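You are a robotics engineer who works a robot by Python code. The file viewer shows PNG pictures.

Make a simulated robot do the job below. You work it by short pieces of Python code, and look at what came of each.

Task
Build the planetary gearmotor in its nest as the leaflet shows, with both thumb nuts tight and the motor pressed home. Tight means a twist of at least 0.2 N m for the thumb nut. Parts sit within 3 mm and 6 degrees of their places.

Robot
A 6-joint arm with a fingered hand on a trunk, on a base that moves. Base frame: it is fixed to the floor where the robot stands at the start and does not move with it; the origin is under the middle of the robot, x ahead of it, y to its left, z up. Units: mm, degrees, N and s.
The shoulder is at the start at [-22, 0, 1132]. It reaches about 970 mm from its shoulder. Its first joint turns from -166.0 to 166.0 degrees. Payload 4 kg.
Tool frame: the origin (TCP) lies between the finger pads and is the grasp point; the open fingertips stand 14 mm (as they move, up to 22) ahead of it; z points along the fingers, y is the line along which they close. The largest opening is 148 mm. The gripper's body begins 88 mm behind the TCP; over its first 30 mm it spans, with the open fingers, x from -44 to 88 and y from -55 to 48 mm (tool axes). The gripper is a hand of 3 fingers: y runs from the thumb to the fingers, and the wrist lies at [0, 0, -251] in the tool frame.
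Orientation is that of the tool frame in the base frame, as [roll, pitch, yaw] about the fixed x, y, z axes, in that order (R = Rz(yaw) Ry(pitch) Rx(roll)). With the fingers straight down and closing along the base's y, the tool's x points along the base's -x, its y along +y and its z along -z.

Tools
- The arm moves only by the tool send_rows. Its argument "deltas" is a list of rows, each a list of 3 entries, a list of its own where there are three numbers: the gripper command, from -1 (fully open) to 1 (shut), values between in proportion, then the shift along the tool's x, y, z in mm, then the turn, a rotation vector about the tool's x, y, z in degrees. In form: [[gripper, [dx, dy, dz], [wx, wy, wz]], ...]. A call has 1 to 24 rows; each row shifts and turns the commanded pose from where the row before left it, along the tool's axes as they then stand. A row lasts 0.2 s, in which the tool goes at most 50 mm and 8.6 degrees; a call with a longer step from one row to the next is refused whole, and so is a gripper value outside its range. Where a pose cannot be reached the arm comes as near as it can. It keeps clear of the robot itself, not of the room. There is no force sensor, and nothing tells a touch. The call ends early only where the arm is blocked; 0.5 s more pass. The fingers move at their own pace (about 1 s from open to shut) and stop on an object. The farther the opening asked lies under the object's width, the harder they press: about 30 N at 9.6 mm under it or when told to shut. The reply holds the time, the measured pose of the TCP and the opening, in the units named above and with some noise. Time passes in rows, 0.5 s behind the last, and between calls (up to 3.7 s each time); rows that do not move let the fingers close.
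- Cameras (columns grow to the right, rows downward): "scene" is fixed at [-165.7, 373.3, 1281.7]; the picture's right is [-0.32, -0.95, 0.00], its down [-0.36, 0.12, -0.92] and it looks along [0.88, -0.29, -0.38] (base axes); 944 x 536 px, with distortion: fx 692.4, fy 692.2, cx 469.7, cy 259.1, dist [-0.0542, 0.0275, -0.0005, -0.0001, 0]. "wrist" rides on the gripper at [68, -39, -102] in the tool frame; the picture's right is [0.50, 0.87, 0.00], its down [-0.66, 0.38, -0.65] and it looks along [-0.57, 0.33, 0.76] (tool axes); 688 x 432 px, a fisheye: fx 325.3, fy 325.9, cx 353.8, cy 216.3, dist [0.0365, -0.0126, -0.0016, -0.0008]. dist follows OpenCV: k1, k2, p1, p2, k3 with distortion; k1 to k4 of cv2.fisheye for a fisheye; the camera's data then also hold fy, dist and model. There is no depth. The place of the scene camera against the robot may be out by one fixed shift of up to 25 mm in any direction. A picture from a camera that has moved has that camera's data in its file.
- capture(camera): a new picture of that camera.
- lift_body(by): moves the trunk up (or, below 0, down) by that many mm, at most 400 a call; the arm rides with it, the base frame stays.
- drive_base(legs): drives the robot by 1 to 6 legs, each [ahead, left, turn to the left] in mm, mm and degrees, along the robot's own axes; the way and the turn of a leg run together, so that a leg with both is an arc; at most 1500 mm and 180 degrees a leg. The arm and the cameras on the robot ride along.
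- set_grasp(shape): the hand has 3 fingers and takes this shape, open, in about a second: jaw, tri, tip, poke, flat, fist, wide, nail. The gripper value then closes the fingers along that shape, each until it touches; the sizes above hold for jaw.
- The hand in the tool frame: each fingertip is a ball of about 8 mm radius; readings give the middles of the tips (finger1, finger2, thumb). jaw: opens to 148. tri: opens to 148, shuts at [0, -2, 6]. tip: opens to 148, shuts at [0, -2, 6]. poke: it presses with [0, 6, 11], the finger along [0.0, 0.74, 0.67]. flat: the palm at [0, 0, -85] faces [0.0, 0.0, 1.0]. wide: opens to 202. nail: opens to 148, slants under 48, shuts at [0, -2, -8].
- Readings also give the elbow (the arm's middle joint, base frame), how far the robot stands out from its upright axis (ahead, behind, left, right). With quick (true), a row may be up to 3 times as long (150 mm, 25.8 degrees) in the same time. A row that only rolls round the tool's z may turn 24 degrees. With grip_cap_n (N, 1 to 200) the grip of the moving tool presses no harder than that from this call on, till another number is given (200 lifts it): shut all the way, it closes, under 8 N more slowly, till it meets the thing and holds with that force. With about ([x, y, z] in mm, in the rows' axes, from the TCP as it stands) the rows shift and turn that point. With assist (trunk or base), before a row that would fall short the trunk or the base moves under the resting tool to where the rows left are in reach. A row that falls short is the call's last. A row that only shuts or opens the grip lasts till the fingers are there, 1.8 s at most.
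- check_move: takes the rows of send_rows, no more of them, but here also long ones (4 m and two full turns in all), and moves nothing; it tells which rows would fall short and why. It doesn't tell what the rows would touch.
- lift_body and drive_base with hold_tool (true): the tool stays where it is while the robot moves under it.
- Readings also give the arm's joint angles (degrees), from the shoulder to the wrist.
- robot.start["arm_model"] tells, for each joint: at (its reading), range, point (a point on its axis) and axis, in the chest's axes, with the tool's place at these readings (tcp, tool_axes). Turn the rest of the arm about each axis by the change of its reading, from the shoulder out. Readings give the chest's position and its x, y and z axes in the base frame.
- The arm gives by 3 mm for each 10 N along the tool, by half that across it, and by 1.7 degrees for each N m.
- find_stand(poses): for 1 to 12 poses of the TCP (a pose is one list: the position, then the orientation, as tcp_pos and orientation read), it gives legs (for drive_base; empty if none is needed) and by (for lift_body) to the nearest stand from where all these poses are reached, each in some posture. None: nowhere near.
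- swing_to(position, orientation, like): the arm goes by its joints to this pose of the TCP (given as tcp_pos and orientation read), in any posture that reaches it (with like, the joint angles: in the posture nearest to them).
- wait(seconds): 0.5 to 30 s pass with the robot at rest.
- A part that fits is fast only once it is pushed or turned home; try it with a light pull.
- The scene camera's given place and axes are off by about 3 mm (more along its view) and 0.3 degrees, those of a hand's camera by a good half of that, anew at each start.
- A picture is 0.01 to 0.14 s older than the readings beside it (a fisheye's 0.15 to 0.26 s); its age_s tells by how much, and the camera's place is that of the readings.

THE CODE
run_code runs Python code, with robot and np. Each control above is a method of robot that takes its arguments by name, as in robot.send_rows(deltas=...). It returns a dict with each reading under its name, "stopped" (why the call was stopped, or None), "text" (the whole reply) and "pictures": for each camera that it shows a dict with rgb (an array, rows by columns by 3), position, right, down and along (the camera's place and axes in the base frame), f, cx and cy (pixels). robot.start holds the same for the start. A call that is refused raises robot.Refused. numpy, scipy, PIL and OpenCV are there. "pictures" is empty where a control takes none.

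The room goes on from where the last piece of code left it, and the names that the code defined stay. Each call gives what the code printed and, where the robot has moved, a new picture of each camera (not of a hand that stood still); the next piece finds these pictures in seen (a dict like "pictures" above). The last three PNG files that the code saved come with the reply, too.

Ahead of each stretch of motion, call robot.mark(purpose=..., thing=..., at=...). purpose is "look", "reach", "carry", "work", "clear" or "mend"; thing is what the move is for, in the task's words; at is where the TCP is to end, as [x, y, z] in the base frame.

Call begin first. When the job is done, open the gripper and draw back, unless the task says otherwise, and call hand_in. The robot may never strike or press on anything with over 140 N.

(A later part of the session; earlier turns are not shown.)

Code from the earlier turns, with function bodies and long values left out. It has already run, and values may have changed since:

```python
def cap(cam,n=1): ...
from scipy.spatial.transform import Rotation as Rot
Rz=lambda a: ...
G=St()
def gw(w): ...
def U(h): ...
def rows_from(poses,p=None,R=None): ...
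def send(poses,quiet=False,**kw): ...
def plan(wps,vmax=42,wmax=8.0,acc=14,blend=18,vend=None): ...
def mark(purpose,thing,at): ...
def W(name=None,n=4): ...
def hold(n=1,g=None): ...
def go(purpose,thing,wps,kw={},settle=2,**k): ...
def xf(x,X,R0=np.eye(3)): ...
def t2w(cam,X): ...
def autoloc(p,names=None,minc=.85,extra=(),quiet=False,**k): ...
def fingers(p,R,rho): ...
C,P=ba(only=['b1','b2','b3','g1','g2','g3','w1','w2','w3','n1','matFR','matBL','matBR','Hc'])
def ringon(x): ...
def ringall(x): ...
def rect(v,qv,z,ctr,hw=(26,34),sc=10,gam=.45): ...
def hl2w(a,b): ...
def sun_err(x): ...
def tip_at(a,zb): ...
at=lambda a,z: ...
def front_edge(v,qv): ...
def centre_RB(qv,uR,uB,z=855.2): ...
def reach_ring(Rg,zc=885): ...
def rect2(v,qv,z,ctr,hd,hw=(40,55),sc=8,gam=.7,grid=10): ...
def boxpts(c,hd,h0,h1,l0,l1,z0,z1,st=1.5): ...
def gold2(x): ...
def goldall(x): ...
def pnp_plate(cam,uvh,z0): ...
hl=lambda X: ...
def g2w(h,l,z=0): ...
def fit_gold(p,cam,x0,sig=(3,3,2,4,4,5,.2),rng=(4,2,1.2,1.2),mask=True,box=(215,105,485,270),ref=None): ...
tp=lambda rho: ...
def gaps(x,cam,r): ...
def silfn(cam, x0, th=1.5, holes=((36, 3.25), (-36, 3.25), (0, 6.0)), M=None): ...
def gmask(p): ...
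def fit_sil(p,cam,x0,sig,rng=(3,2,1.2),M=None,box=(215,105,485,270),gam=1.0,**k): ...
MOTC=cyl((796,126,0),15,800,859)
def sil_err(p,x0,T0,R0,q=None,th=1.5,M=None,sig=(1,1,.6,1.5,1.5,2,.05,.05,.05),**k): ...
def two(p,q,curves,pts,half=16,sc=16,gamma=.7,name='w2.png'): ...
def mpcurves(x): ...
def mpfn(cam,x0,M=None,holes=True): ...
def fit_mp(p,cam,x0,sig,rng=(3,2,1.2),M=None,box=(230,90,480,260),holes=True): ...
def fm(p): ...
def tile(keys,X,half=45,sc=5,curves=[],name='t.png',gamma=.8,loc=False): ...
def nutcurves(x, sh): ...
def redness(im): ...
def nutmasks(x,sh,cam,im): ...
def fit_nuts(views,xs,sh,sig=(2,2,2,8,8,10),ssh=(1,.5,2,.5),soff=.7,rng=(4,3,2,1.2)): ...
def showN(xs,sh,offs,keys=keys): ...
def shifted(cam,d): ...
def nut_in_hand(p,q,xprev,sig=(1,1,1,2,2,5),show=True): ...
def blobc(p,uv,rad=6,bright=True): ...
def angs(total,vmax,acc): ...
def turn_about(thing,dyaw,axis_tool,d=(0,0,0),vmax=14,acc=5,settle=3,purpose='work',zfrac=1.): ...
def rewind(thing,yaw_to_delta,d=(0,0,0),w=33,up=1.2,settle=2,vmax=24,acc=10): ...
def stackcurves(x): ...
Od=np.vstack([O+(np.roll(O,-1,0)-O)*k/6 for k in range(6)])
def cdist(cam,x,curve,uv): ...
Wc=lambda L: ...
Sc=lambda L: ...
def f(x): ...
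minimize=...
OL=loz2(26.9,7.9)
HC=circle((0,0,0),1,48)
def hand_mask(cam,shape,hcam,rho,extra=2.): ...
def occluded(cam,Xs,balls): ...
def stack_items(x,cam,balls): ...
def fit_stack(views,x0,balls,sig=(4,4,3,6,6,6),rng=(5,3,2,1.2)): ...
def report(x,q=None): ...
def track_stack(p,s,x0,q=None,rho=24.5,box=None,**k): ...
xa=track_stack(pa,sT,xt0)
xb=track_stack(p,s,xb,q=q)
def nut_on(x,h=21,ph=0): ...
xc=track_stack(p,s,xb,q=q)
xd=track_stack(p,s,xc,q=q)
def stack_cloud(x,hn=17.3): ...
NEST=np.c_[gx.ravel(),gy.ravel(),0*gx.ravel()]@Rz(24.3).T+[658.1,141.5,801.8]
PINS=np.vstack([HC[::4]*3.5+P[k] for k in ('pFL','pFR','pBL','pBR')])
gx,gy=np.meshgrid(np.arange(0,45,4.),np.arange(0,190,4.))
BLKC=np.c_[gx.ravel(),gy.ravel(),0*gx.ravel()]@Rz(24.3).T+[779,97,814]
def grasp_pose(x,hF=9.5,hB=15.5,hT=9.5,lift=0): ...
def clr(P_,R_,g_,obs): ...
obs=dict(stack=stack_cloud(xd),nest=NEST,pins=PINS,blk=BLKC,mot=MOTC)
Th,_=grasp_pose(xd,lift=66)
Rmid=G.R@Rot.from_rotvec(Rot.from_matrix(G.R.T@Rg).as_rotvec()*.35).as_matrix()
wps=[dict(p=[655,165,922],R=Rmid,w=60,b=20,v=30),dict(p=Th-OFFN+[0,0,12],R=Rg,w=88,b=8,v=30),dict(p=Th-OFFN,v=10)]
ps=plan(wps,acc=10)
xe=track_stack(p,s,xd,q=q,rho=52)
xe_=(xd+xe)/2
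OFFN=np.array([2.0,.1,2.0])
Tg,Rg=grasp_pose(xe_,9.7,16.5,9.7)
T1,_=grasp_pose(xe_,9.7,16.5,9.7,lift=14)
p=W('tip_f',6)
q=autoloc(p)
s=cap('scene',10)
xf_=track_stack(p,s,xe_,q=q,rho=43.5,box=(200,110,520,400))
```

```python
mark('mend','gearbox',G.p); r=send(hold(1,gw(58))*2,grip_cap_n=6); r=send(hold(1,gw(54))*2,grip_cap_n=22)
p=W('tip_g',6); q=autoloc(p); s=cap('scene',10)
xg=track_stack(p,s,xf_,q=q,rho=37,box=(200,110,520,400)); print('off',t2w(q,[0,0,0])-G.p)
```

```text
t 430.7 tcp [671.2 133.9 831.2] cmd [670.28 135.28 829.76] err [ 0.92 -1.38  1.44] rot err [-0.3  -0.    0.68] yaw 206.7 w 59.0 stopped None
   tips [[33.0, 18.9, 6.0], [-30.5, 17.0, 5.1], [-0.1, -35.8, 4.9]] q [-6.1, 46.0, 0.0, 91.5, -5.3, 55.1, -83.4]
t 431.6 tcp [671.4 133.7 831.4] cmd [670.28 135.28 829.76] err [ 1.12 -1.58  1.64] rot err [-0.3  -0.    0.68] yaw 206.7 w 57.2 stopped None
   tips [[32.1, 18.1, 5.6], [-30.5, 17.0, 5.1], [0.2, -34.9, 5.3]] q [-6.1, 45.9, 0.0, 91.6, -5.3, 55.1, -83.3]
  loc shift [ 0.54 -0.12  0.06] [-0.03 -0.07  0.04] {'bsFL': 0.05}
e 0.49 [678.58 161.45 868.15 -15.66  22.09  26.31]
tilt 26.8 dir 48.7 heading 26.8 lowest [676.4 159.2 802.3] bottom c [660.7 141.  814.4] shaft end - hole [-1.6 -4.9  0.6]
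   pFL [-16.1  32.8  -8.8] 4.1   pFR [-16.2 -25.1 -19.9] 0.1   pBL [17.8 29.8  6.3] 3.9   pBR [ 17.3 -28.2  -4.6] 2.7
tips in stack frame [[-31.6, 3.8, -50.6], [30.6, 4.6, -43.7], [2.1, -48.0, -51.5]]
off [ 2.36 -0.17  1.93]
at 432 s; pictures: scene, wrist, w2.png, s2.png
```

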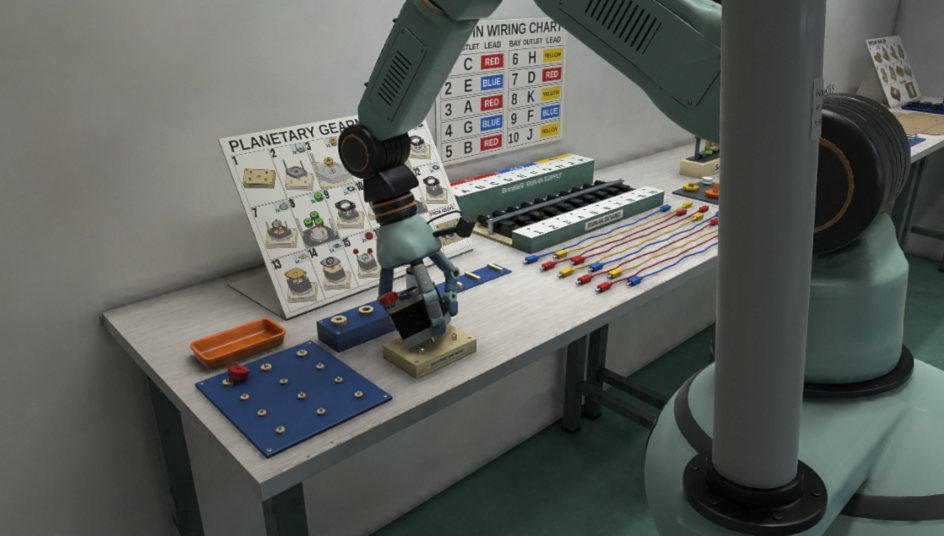

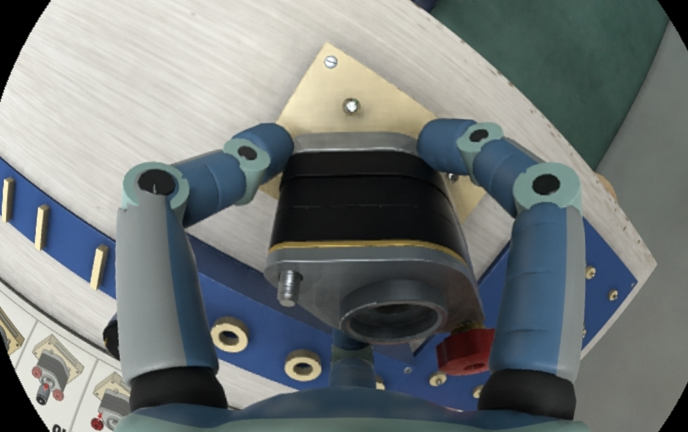

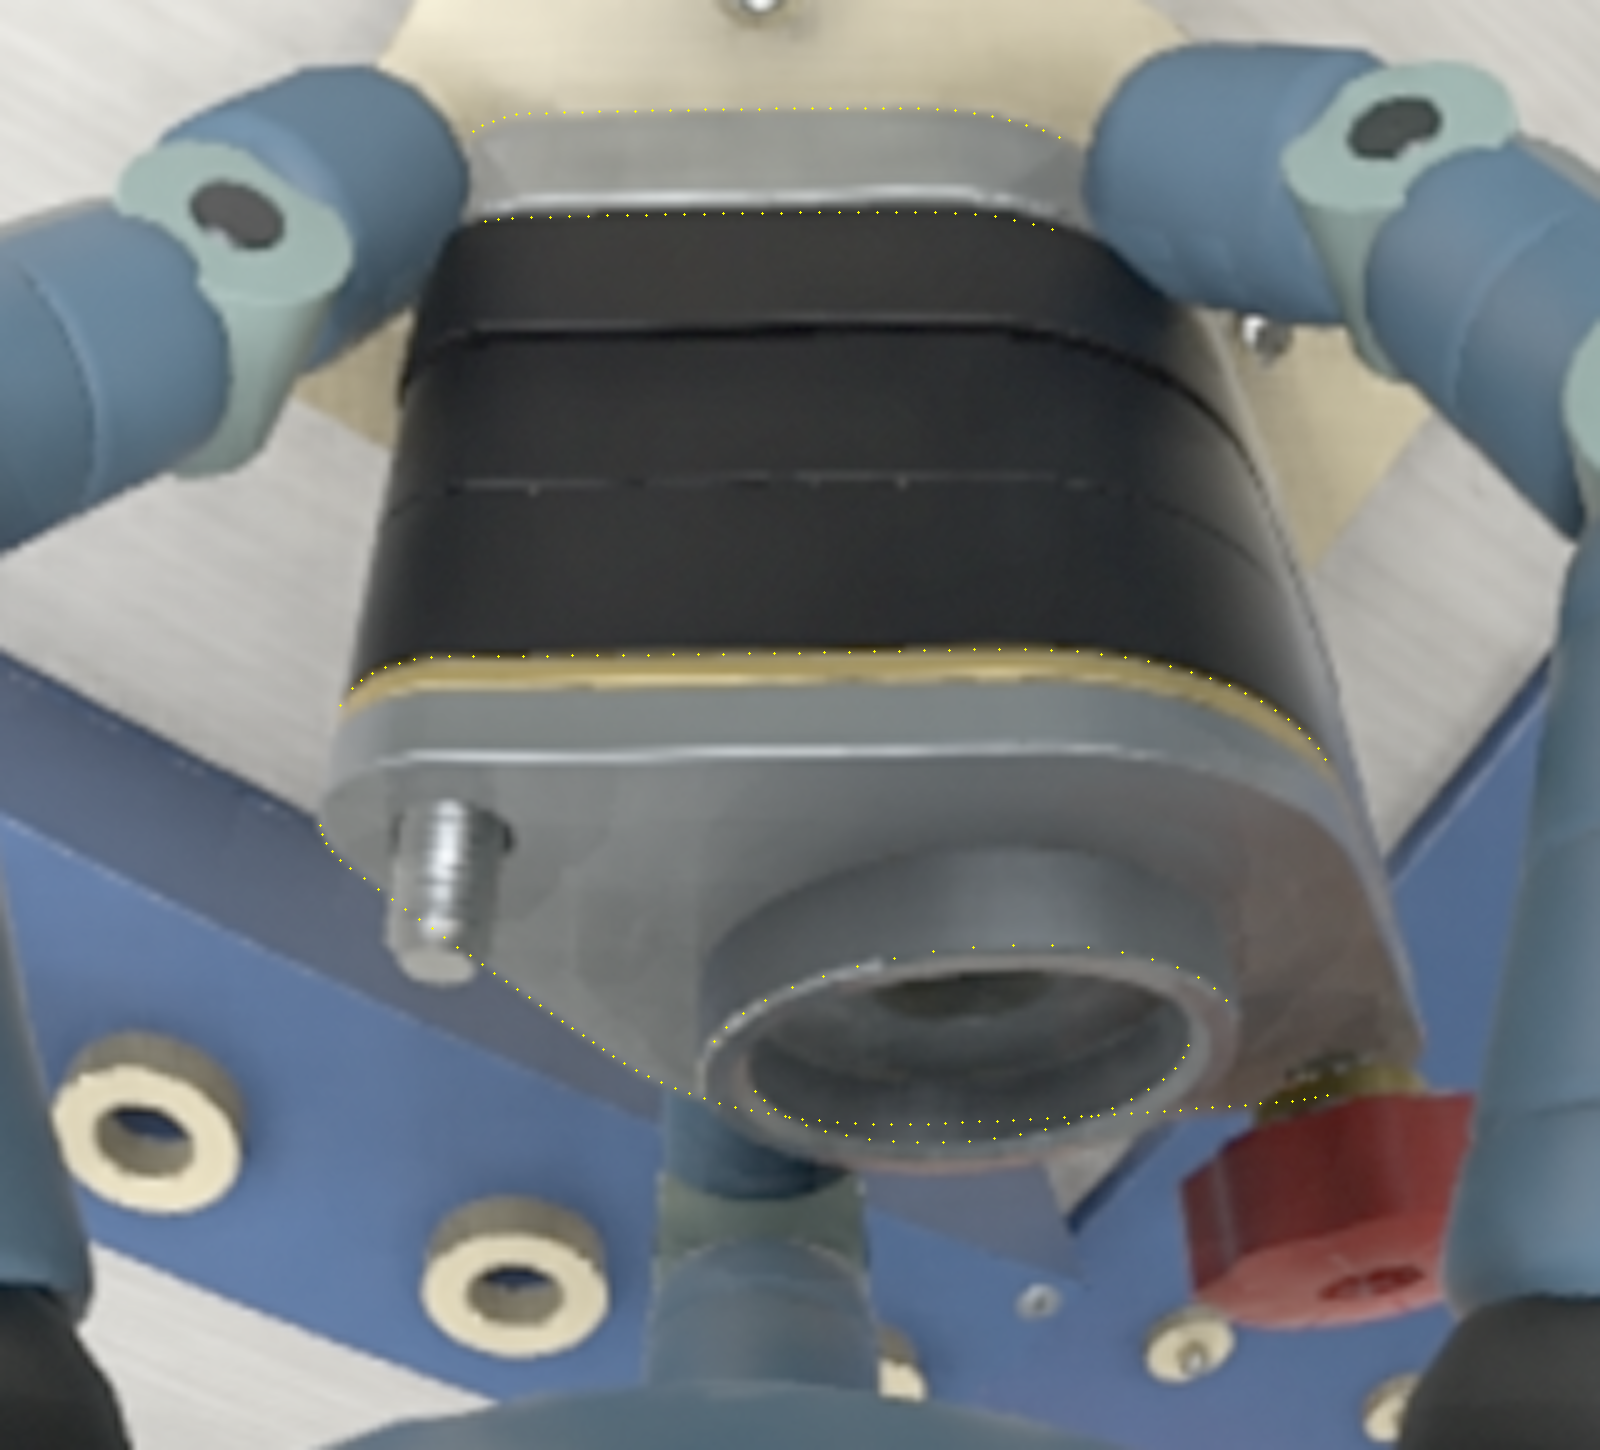

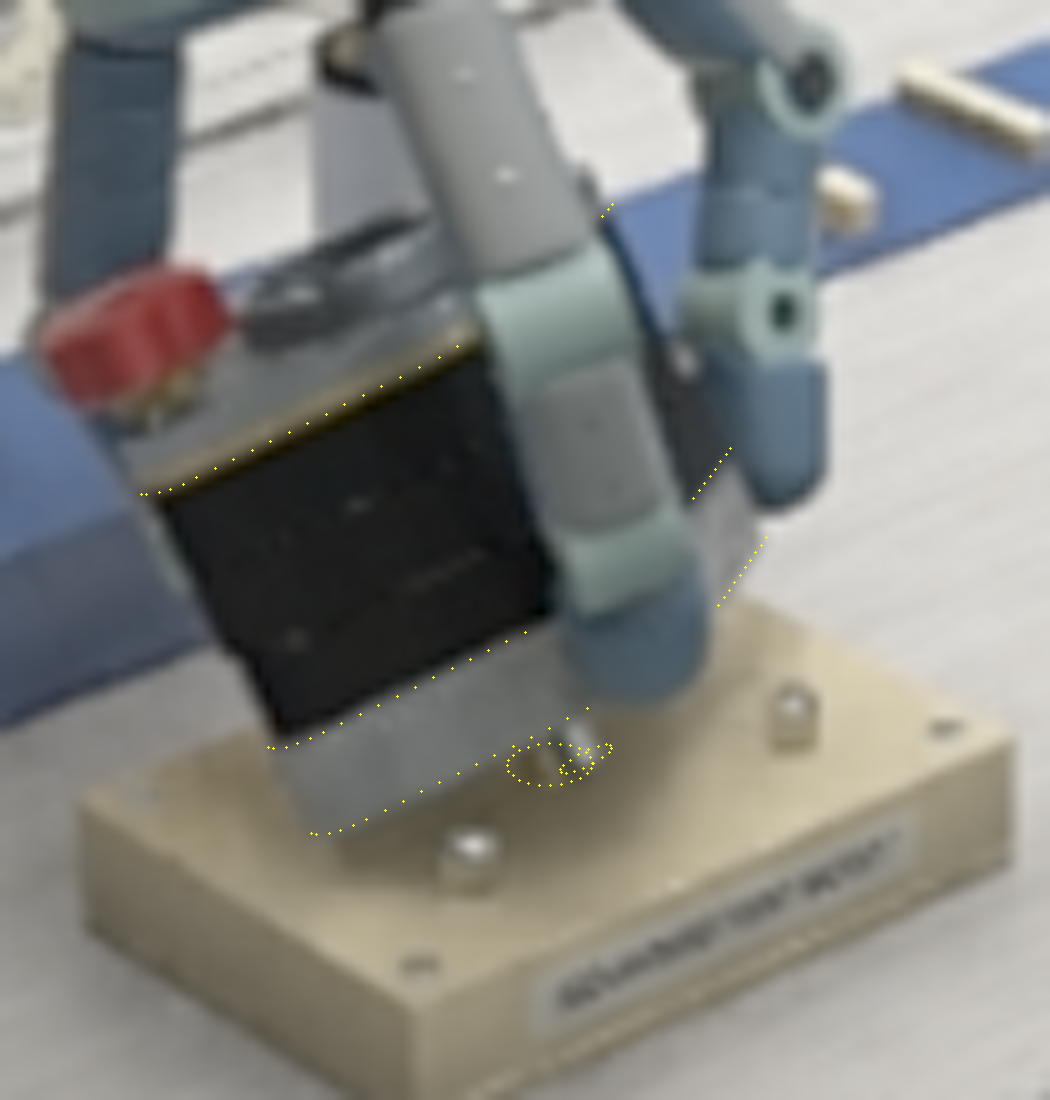

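```python
def carry_x(x,T0_,R0_,T1_,R1_):
    D=R1_@R0_.T; return np.r_[T1_+D@(x[:3]-T0_),np.degrees(Rot.from_matrix(D@Rot.from_rotvec(np.radians(x[3:6])).as_matrix()).as_rotvec())]
Tq,Rq=t2w(q,[0,0,0]),G.R.copy()
r=go('mend','gearbox',[dict(p=G.p+[0,0,6],v=1.5)],settle=3,acc=2)
p=W('tip_h',6); q=autoloc(p); s=cap('scene',10); T=t2w(q,[0,0,0])
xh=track_stack(p,s,carry_x(xg,Tq,Rq,T,G.R),q=q,rho=37,box=(200,110,520,400)); print('off',T-G.p)
```

```text
t 433.7 tcp [671.1 134.5 835. ] cmd [670.28 135.28 835.76] err [ 0.82 -0.78 -0.76] rot err [-0.34 -0.14  0.61] yaw 206.7 w 56.3 stopped None
   tips [[32.0, 18.8, 5.9], [-30.8, 17.9, 6.2], [0.2, -34.3, 4.9]] q [-6.2, 45.5, 0.0, 91.6, -5.4, 55.7, -83.2]
  loc shift [ 0.42 -0.28 -0.17] [ 0.01 -0.07  0.03] {'bsFL': 0.05}
e 0.55 [677.05 161.1  875.35 -13.8   23.62  28.63]
tilt 27.1 dir 44.9 heading 29.2 lowest [674.5 158.7 809.5] bottom c [657.6 141.8 821.7] shaft end - hole [-5.  -3.9  7.9]
   pFL [ -9.1  32.  -15.7] -2.3   pFR [-11.8 -26.1 -25.3] -3.1   pBL [24.4 27.8 -0. ] 8.5   pBR [ 21.3 -30.4  -9.4] 7.2
tips in stack frame [[-29.1, 3.8, -52.6], [33.3, 2.0, -45.9], [1.8, -49.7, -50.8]]
off [ 1.99 -1.03  1.45]
at 434 s; pictures: scene, wrist, w2.png, s2.png
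```

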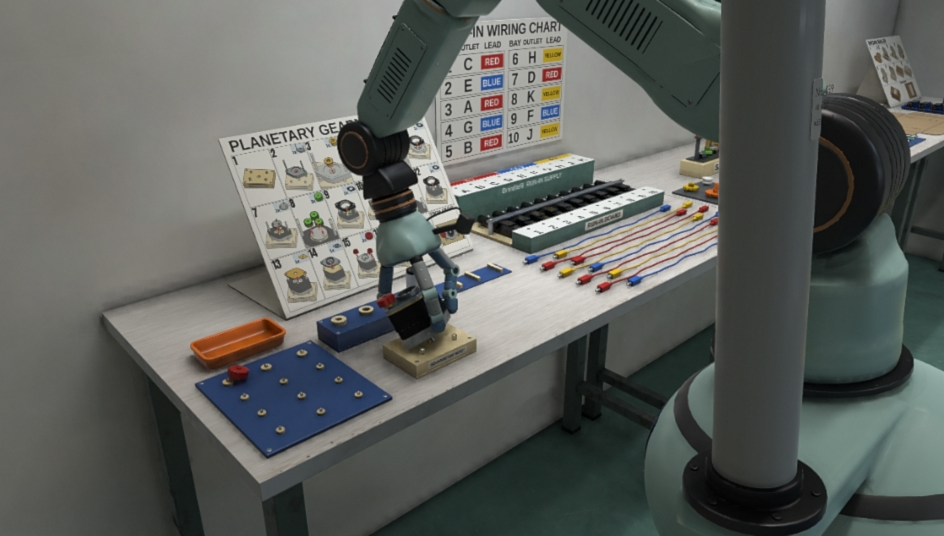

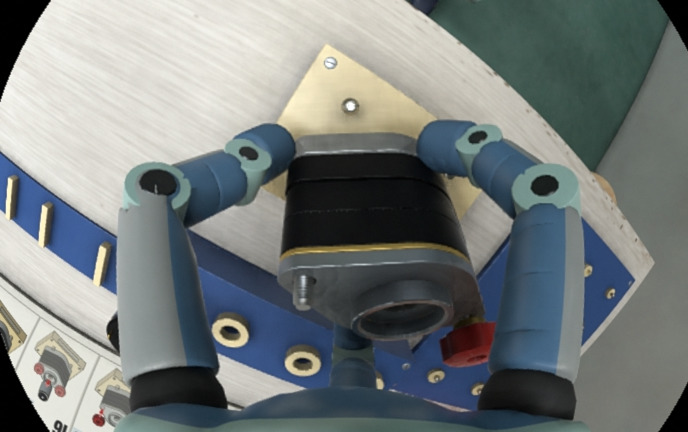

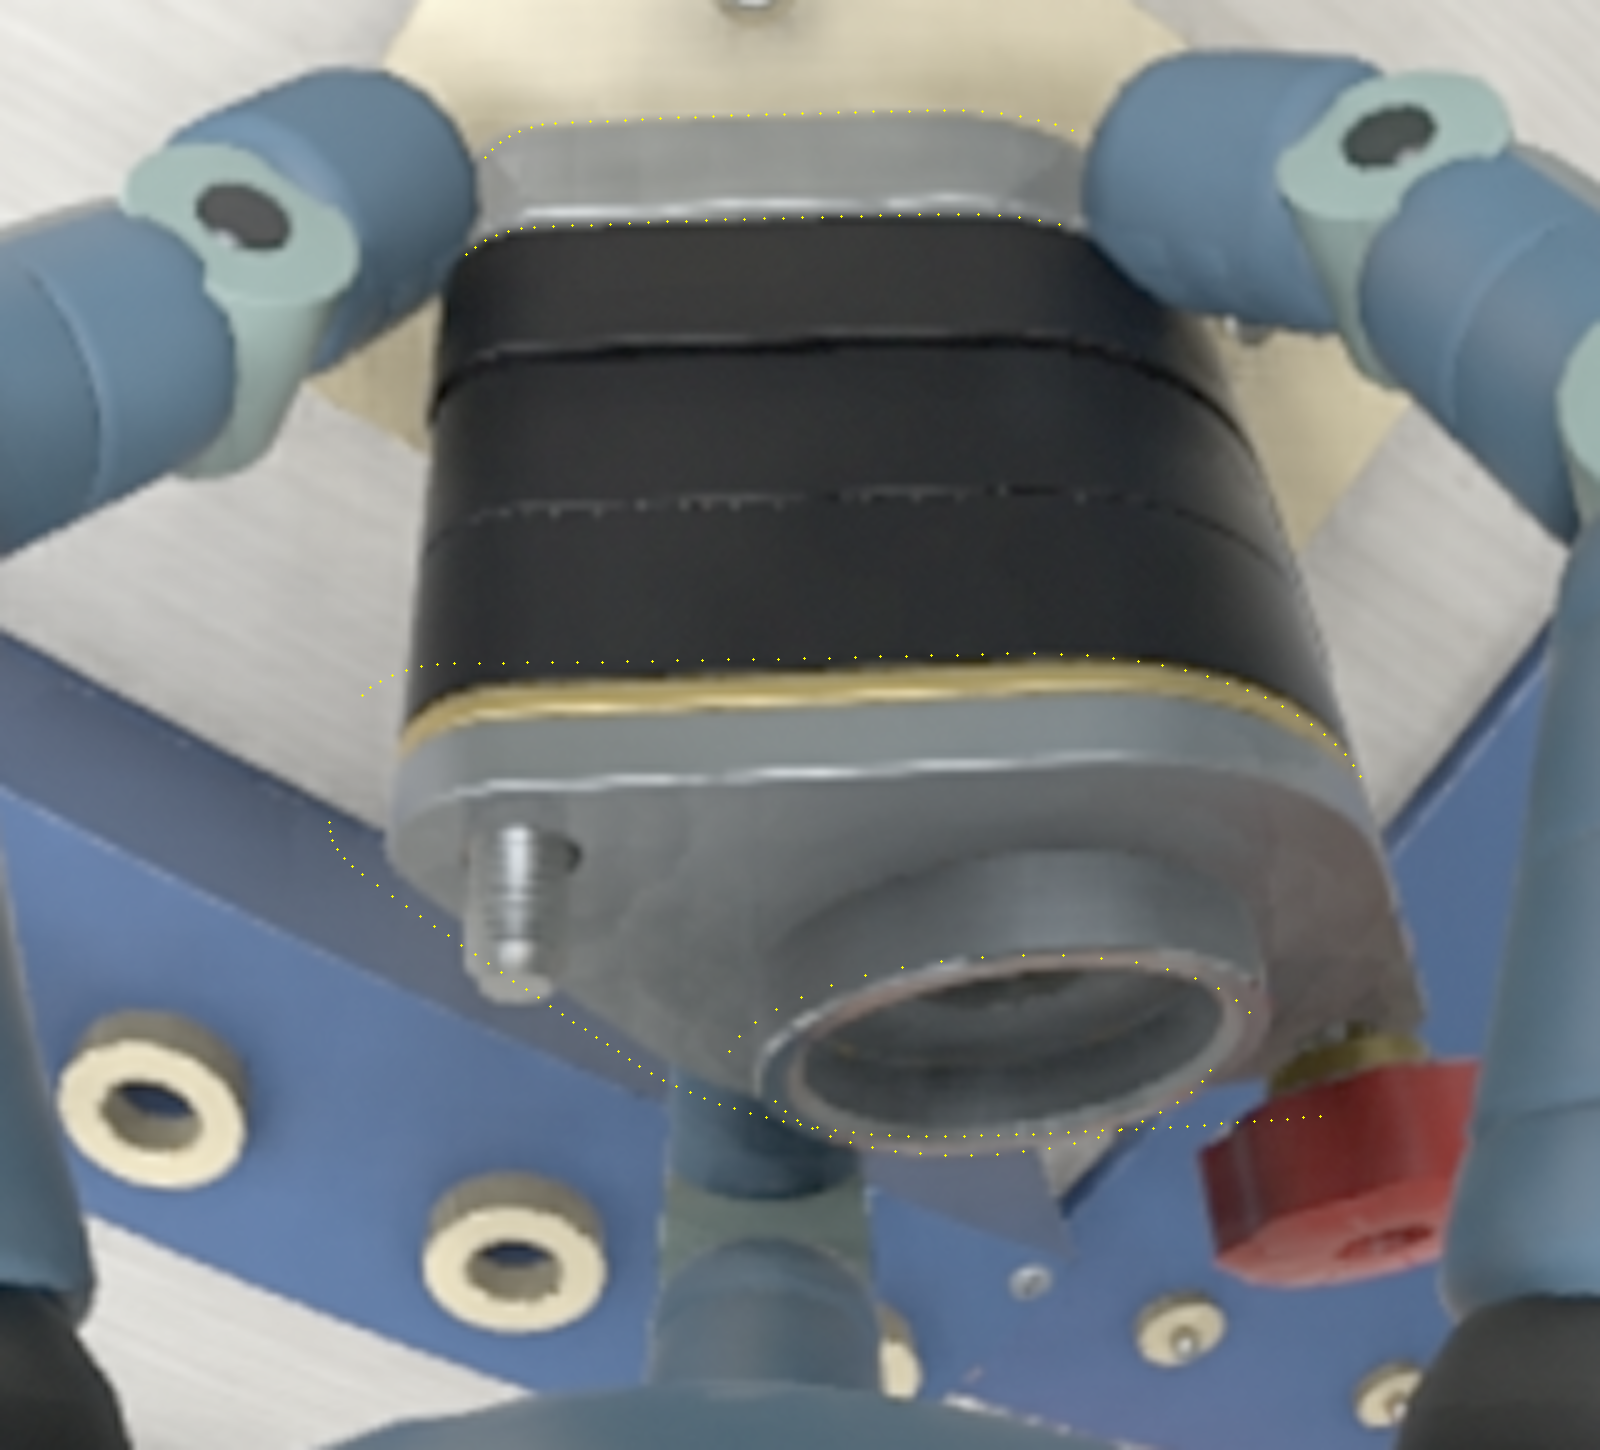

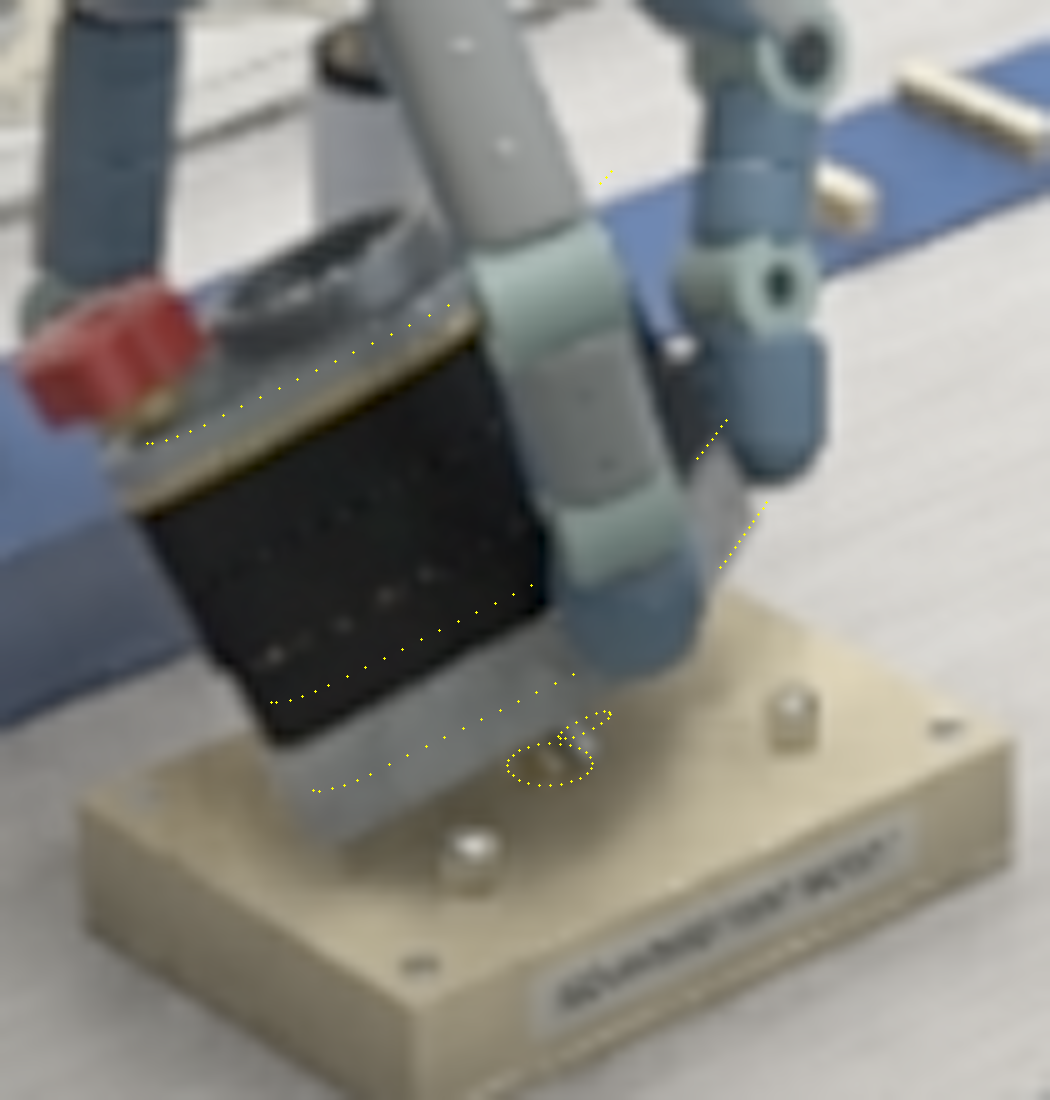

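```python
def rot_about(x,piv,rv):
    D=Rot.from_rotvec(np.radians(rv)).as_matrix(); return np.r_[piv+D@(x[:3]-piv),np.degrees(Rot.from_matrix(D@Rot.from_rotvec(np.radians(x[3:6])).as_matrix()).as_rotvec())]
x0=rot_about(xg,np.array([660,172,802.]),-4.5*U(30))
xh=track_stack(p,s,x0,q=q,rho=37,box=(200,110,520,400),rng=(8,6,4,3,2,1.2)); xh=track_stack(p,s,xh,q=q,rho=37,box=(200,110,520,400))
```

```text
e 0.54 [676.64 164.26 869.63 -19.52  21.92  26.51]
tilt 29.1 dir 55.2 heading 27.1 lowest [673.2 159.7 803.9] bottom c [660.  140.2 817. ] shaft end - hole [-2.  -6.5  3.4]
   pFL [-14.3  34.1  -8.7] 3.2   pFR [-13.7 -23.  -23.5] -3.1   pBL [19.4 30.4  6.7] 5.6   pBR [ 19.6 -26.8  -8. ] 3.9
tips in stack frame [[-32.7, 2.8, -48.3], [29.8, 3.9, -41.5], [1.3, -48.9, -51.3]]
e 0.54 [676.65 164.26 869.63 -19.51  21.93  26.53]
tilt 29.1 dir 55.2 heading 27.1 lowest [673.1 159.7 803.9] bottom c [660.  140.2 817. ] shaft end - hole [-2.  -6.5  3.4]
   pFL [-14.3  34.1  -8.7] 3.2   pFR [-13.7 -23.  -23.5] -3.1   pBL [19.4 30.4  6.7] 5.6   pBR [ 19.6 -26.8  -7.9] 3.9
tips in stack frame [[-32.7, 2.8, -48.3], [29.8, 3.9, -41.5], [1.3, -48.9, -51.3]]
at 434 s; pictures: w2.png, s2.png
```

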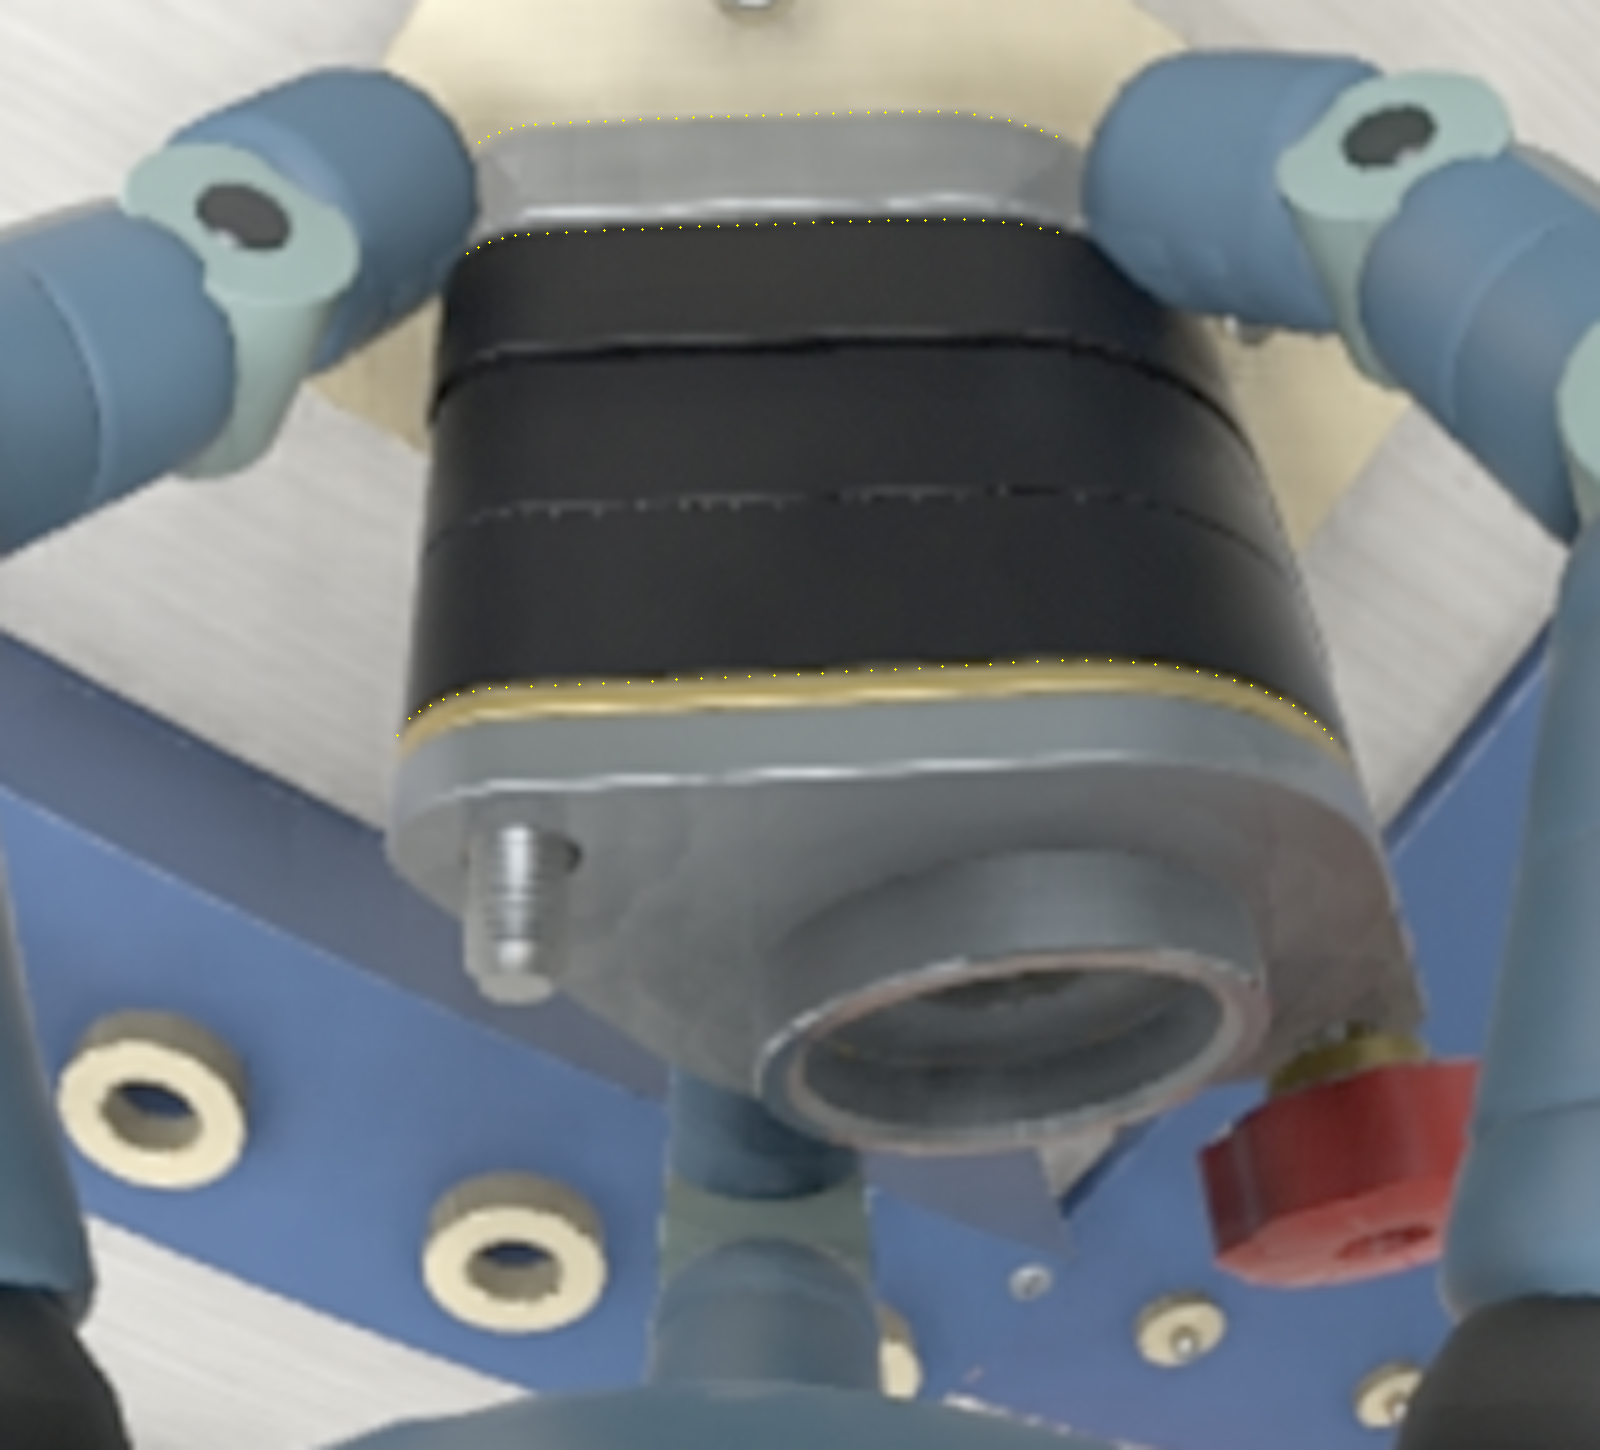

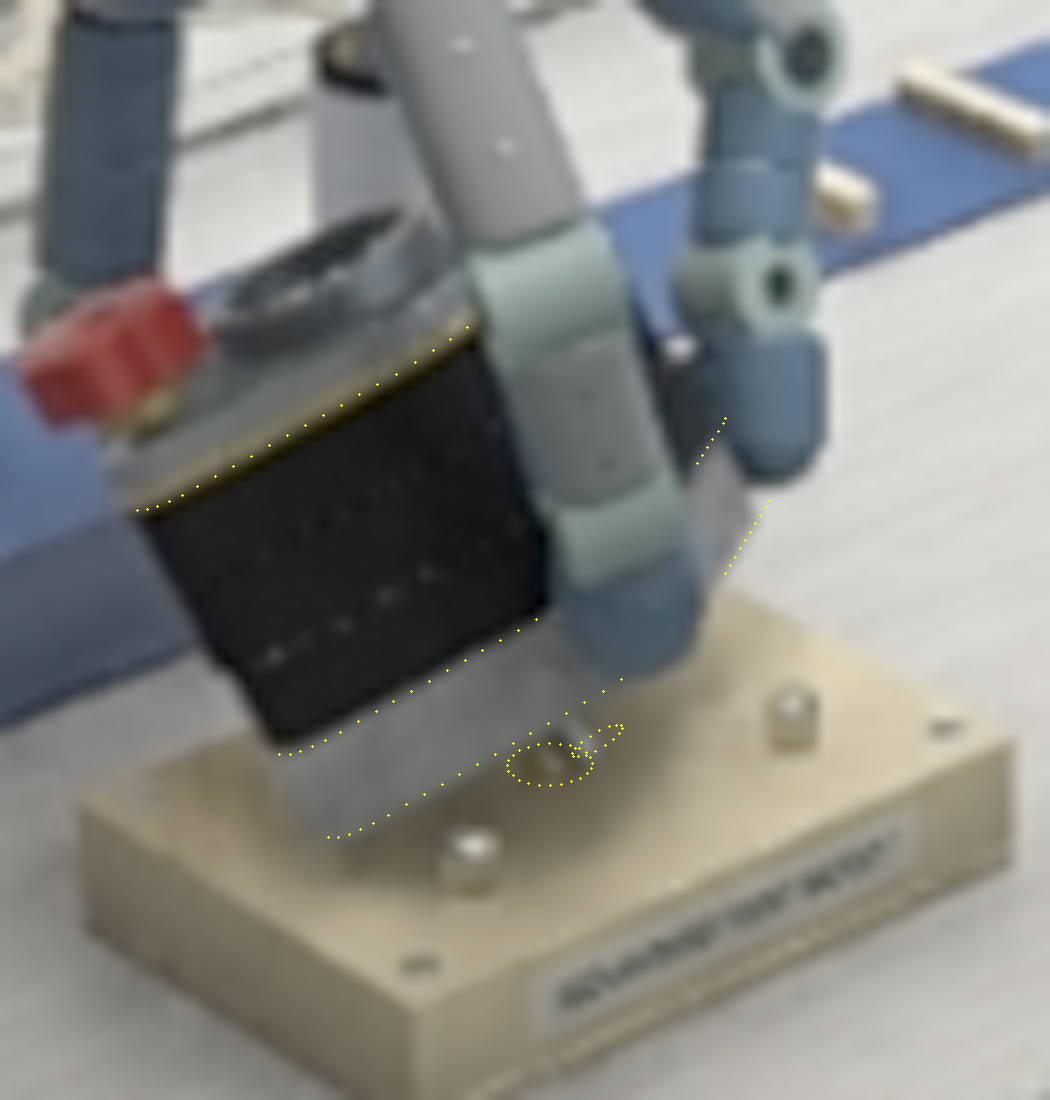

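```python
HOLE=np.array([658.3,141.3]); HN=np.degrees(np.arctan2(*((P['pBL']+P['pBR']-P['pFL']-P['pFR'])[[1,0]]))); PCEN=np.mean([P[k] for k in ('pFL','pFR','pBL','pBR')],0); print(HN,PCEN)
al=np.arcsin((26.9-7.9)/36)
def sd2(xy):
    x_,y_=np.abs(xy[:,0]),np.abs(xy[:,1]); a=np.arctan2(y_,x_)
    return np.where(a<al,np.hypot(x_,y_)-26.9,np.where(np.arctan2(y_-36,x_)>al,np.hypot(x_,y_-36)-7.9,x_*np.cos(al)+y_*np.sin(al)-26.9))
def mkpose(bc,th,ph,ps):
    R_=Rot.from_rotvec(np.radians(th)*np.array([-np.sin(np.radians(ph)),np.cos(np.radians(ph)),0])).as_matrix()@Rz(ps); return np.array(bc,float),R_
def gapsN(bc,R_,rp=3.8,ch=.8,rs=4.0,Ls=13.5):
    out=[]
    for k in ('pFL','pFR','pBL','pBR'):
        X=np.vstack([HC*(rp-ch)+[*P[k][:2],807.8],HC*rp+[*P[k][:2],807.8-ch],HC*rp+[*P[k][:2],805],HC*rp+[*P[k][:2],802]]); l=(X-bc)@R_
        d2,dz=sd2(l),-l[:,2]; out.append(np.where((d2>0)&(dz>0),np.hypot(d2,dz),np.maximum(d2,dz)).min())
    X=HC*6+[*HOLE,801.8]; l=(X-bc)@R_; d2,dz=np.hypot(l[:,0],l[:,1])-rs,-l[:,2]-Ls; out.append(np.where((d2>0)&(dz>0),np.hypot(d2,dz),np.maximum(d2,dz)).min())
    out.append((Od@R_.T+bc)[:,2].min()-801.8)
    return np.array(out)
for nm,x_ in (('a',xa),('b',xb),('c',xc),('d',xd),('e',xe),('f',xf_),('g',xg)):
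    print(nm,gapsN(xf(x_,[[0,0,-60.2]])[0],Rot.from_rotvec(np.radians(x_[3:6])).as_matrix()).round(1))
print('seated',gapsN(np.r_[PCEN[:2],801.8],Rz(HN)).round(1))
for lift in (0,1.5,3):
  for th in (26,24,22,20,17,14,10,6):
    def cost(v):
        bc,R_=mkpose([v[0],v[1],0],th,v[2],v[3]); bc[2]=801.8+lift-(Od@R_.T)[:,2].min(); return -gapsN(bc,R_)[:5].min()
    r2=min((minimize(cost,[PCEN[0]+dd*.9,PCEN[1]+dd*.4,HN,HN],method='Nelder-Mead',options=dict(xatol=.02,fatol=.01,initial_simplex=np.array([PCEN[0]+dd*.9,PCEN[1]+dd*.4,HN,HN])+np.vstack([np.zeros(4),np.diag([1,1,4,2])]))) for dd in (1,4)),key=lambda z:z.fun)
    print(lift,th,'gap',round(-r2.fun,2),'back',((r2.x[:2]-HOLE)@Rz(HN)[:2,:2]).round(1),r2.x[2:].round(1))
```

```text
24.244932251516715 [658.11 140.98 807.7 ]
a [ 8.2 18.1  0.9  4.5  0.   0.5]
b [ 7.7 16.6  1.5  3.4 -0.6  0.6]
c [ 8.6 17.3  1.5  2.8 -0.1  0.3]
d [ 8.1 17.2  0.2  2.9 -0.4 -0.2]
e [ 8.  17.3  0.4  3.1 -0.2 -0.1]
f [ 8.1 17.7  0.5  3.3 -0.2  0.1]
g [ 7.7 18.5  0.8  4.2 -0.1  0.5]
seated [0.6 0.6 0.7 0.6 1.6 0. ]
0 26 gap 0.09 back [2.1 0.1] [22.8 24.1]
0 24 gap -0.27 back [ 2.4 -0.2] [23.4 23.5]
0 22 gap -0.33 back [ 2.  -0.1] [20.4 23.1]
0 20 gap -0.27 back [1.3 0.1] [23.  24.5]
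0 17 gap 0.01 back [ 0.6 -0. ] [25.5 24.5]
0 14 gap 0.27 back [0.  0.1] [28.1 24.7]
0 10 gap 0.57 back [-0.5  0.1] [31.7 24.8]
0 6 gap 0.55 back [-0.5 -0.2] [32.9 24.2]
1.5 26 gap 1.19 back [ 2. -0.] [22.2 23.6]
1.5 24 gap 0.68 back [2.5 0. ] [21.  22.8]
1.5 22 gap 0.29 back [ 2.8 -0.1] [20.2 21.8]
1.5 20 gap 1.64 back [ 3.7 -1.1] [ 7.2 -2.8]
1.5 17 gap 0.03 back [1.1 0.2] [25.6 25.1]
1.5 14 gap 0.26 back [ 0.4 -0.1] [27.2 24.3]
1.5 10 gap 0.57 back [-0.3  0.2] [29.6 24.9]
1.5 6 gap 0.91 back [0.1 0.5] [-40.7  22.9]
3 26 gap 2.41 back [ 1.8 -0. ] [22.9 23.5]
3 24 gap 2.19 back [ 3.4 -0.5] [15.5 13.9]
3 22 gap 2.06 back [ 4.7 -0.7] [15.5  7.7]
3 20 gap 1.86 back [ 4.  -1.4] [ 4.5 -7.3]
3 17 gap 1.11 back [ 3.9 -0.2] [14.3 12.2]
3 14 gap 0.6 back [1.1 0.1] [24.3 24.5]
3 10 gap 0.58 back [-0.  0.] [28.  24.6]
3 6 gap 0.83 back [-0.5  0. ] [32.  24.6]
at 434 s; pictures: none, as the robot has not moved
```

```python
r=go('mend','gearbox',[dict(p=G.p+[0,0,-4.5],v=1.5)],settle=1,acc=2)
mark('mend','gearbox',G.p); r=send(hold(1,gw(60))+hold(1,gw(68)),grip_cap_n=200)
p=W('tip_i',6); q=autoloc(p); s=cap('scene',10); T=t2w(q,[0,0,0])
x0=(xg+xh)/2; x0[2]-=1
xi=track_stack(p,s,x0,q=q,rho=42,box=(200,110,520,400),rng=(8,6,4,3,2,1.2)); xi=track_stack(p,s,xi,q=q,rho=42,box=(200,110,520,400)); print('off',T-G.p)
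```

```text
t 435.1 tcp [672.2 135.1 833.4] cmd [670.28 135.28 831.26] err [ 1.92 -0.18  2.14] rot err [ 0.12 -0.01  0.25] yaw 206.7 w 56.3 stopped None
   tips [[32.5, 18.3, 5.6], [-29.4, 17.7, 5.8], [0.1, -35.0, 4.4]] q [-6.0, 45.7, 0.0, 91.7, -5.0, 55.0, -83.4]
t 436.3 tcp [672.  135.1 833.3] cmd [670.28 135.28 831.26] err [ 1.72 -0.18  2.04] rot err [ 0.12 -0.01  0.25] yaw 206.7 w 68.0 stopped None
   tips [[38.1, 21.0, 6.3], [-35.2, 20.6, 5.6], [-0.6, -40.9, 4.8]] q [-6.0, 45.6, 0.0, 91.8, -4.9, 55.0, -83.4]
  loc shift [ 0.42 -0.22 -0.11] [ 0.   -0.07  0.03] {'bsFL': 0.05}
e 0.54 [675.36 162.95 868.09 -15.12  23.22  31.37]
tilt 27.4 dir 49.1 heading 32.0 lowest [673.3 159.7 802.3] bottom c [657.2 142.1 814.6] shaft end - hole [-5.1 -4.   0.8]
   pFL [-10.7  31.4  -8.3] -1.2   pFR [-15.9 -26.2 -19.7] 0.5   pBL [22.6 25.4  7.1] 5.7   pBR [ 17.1 -32.3  -4.2] 4.7
tips in stack frame [[-35.0, 7.3, -49.9], [37.6, 2.2, -41.0], [-0.2, -56.8, -49.9]]
e 0.49 [674.77 162.55 868.28 -14.92  22.48  31.96]
tilt 26.6 dir 49.9 heading 32.6 lowest [673.4 159.9 802.4] bottom c [657.4 141.9 814.5] shaft end - hole [-4.8 -4.   0.6]
   pFL [-10.7  31.7  -7.9] -1.1   pFR [-16.5 -25.8 -19.4] 0.8   pBL [22.8 25.3  7. ] 5.8   pBR [ 16.6 -32.3  -4.3] 4.3
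tips in stack frame [[-34.9, 7.8, -49.3], [37.7, 2.0, -41.4], [-0.6, -56.7, -49.9]]
off [2.44 0.08 1.91]
at 436 s; pictures: scene, wrist, w2.png, s2.png
```

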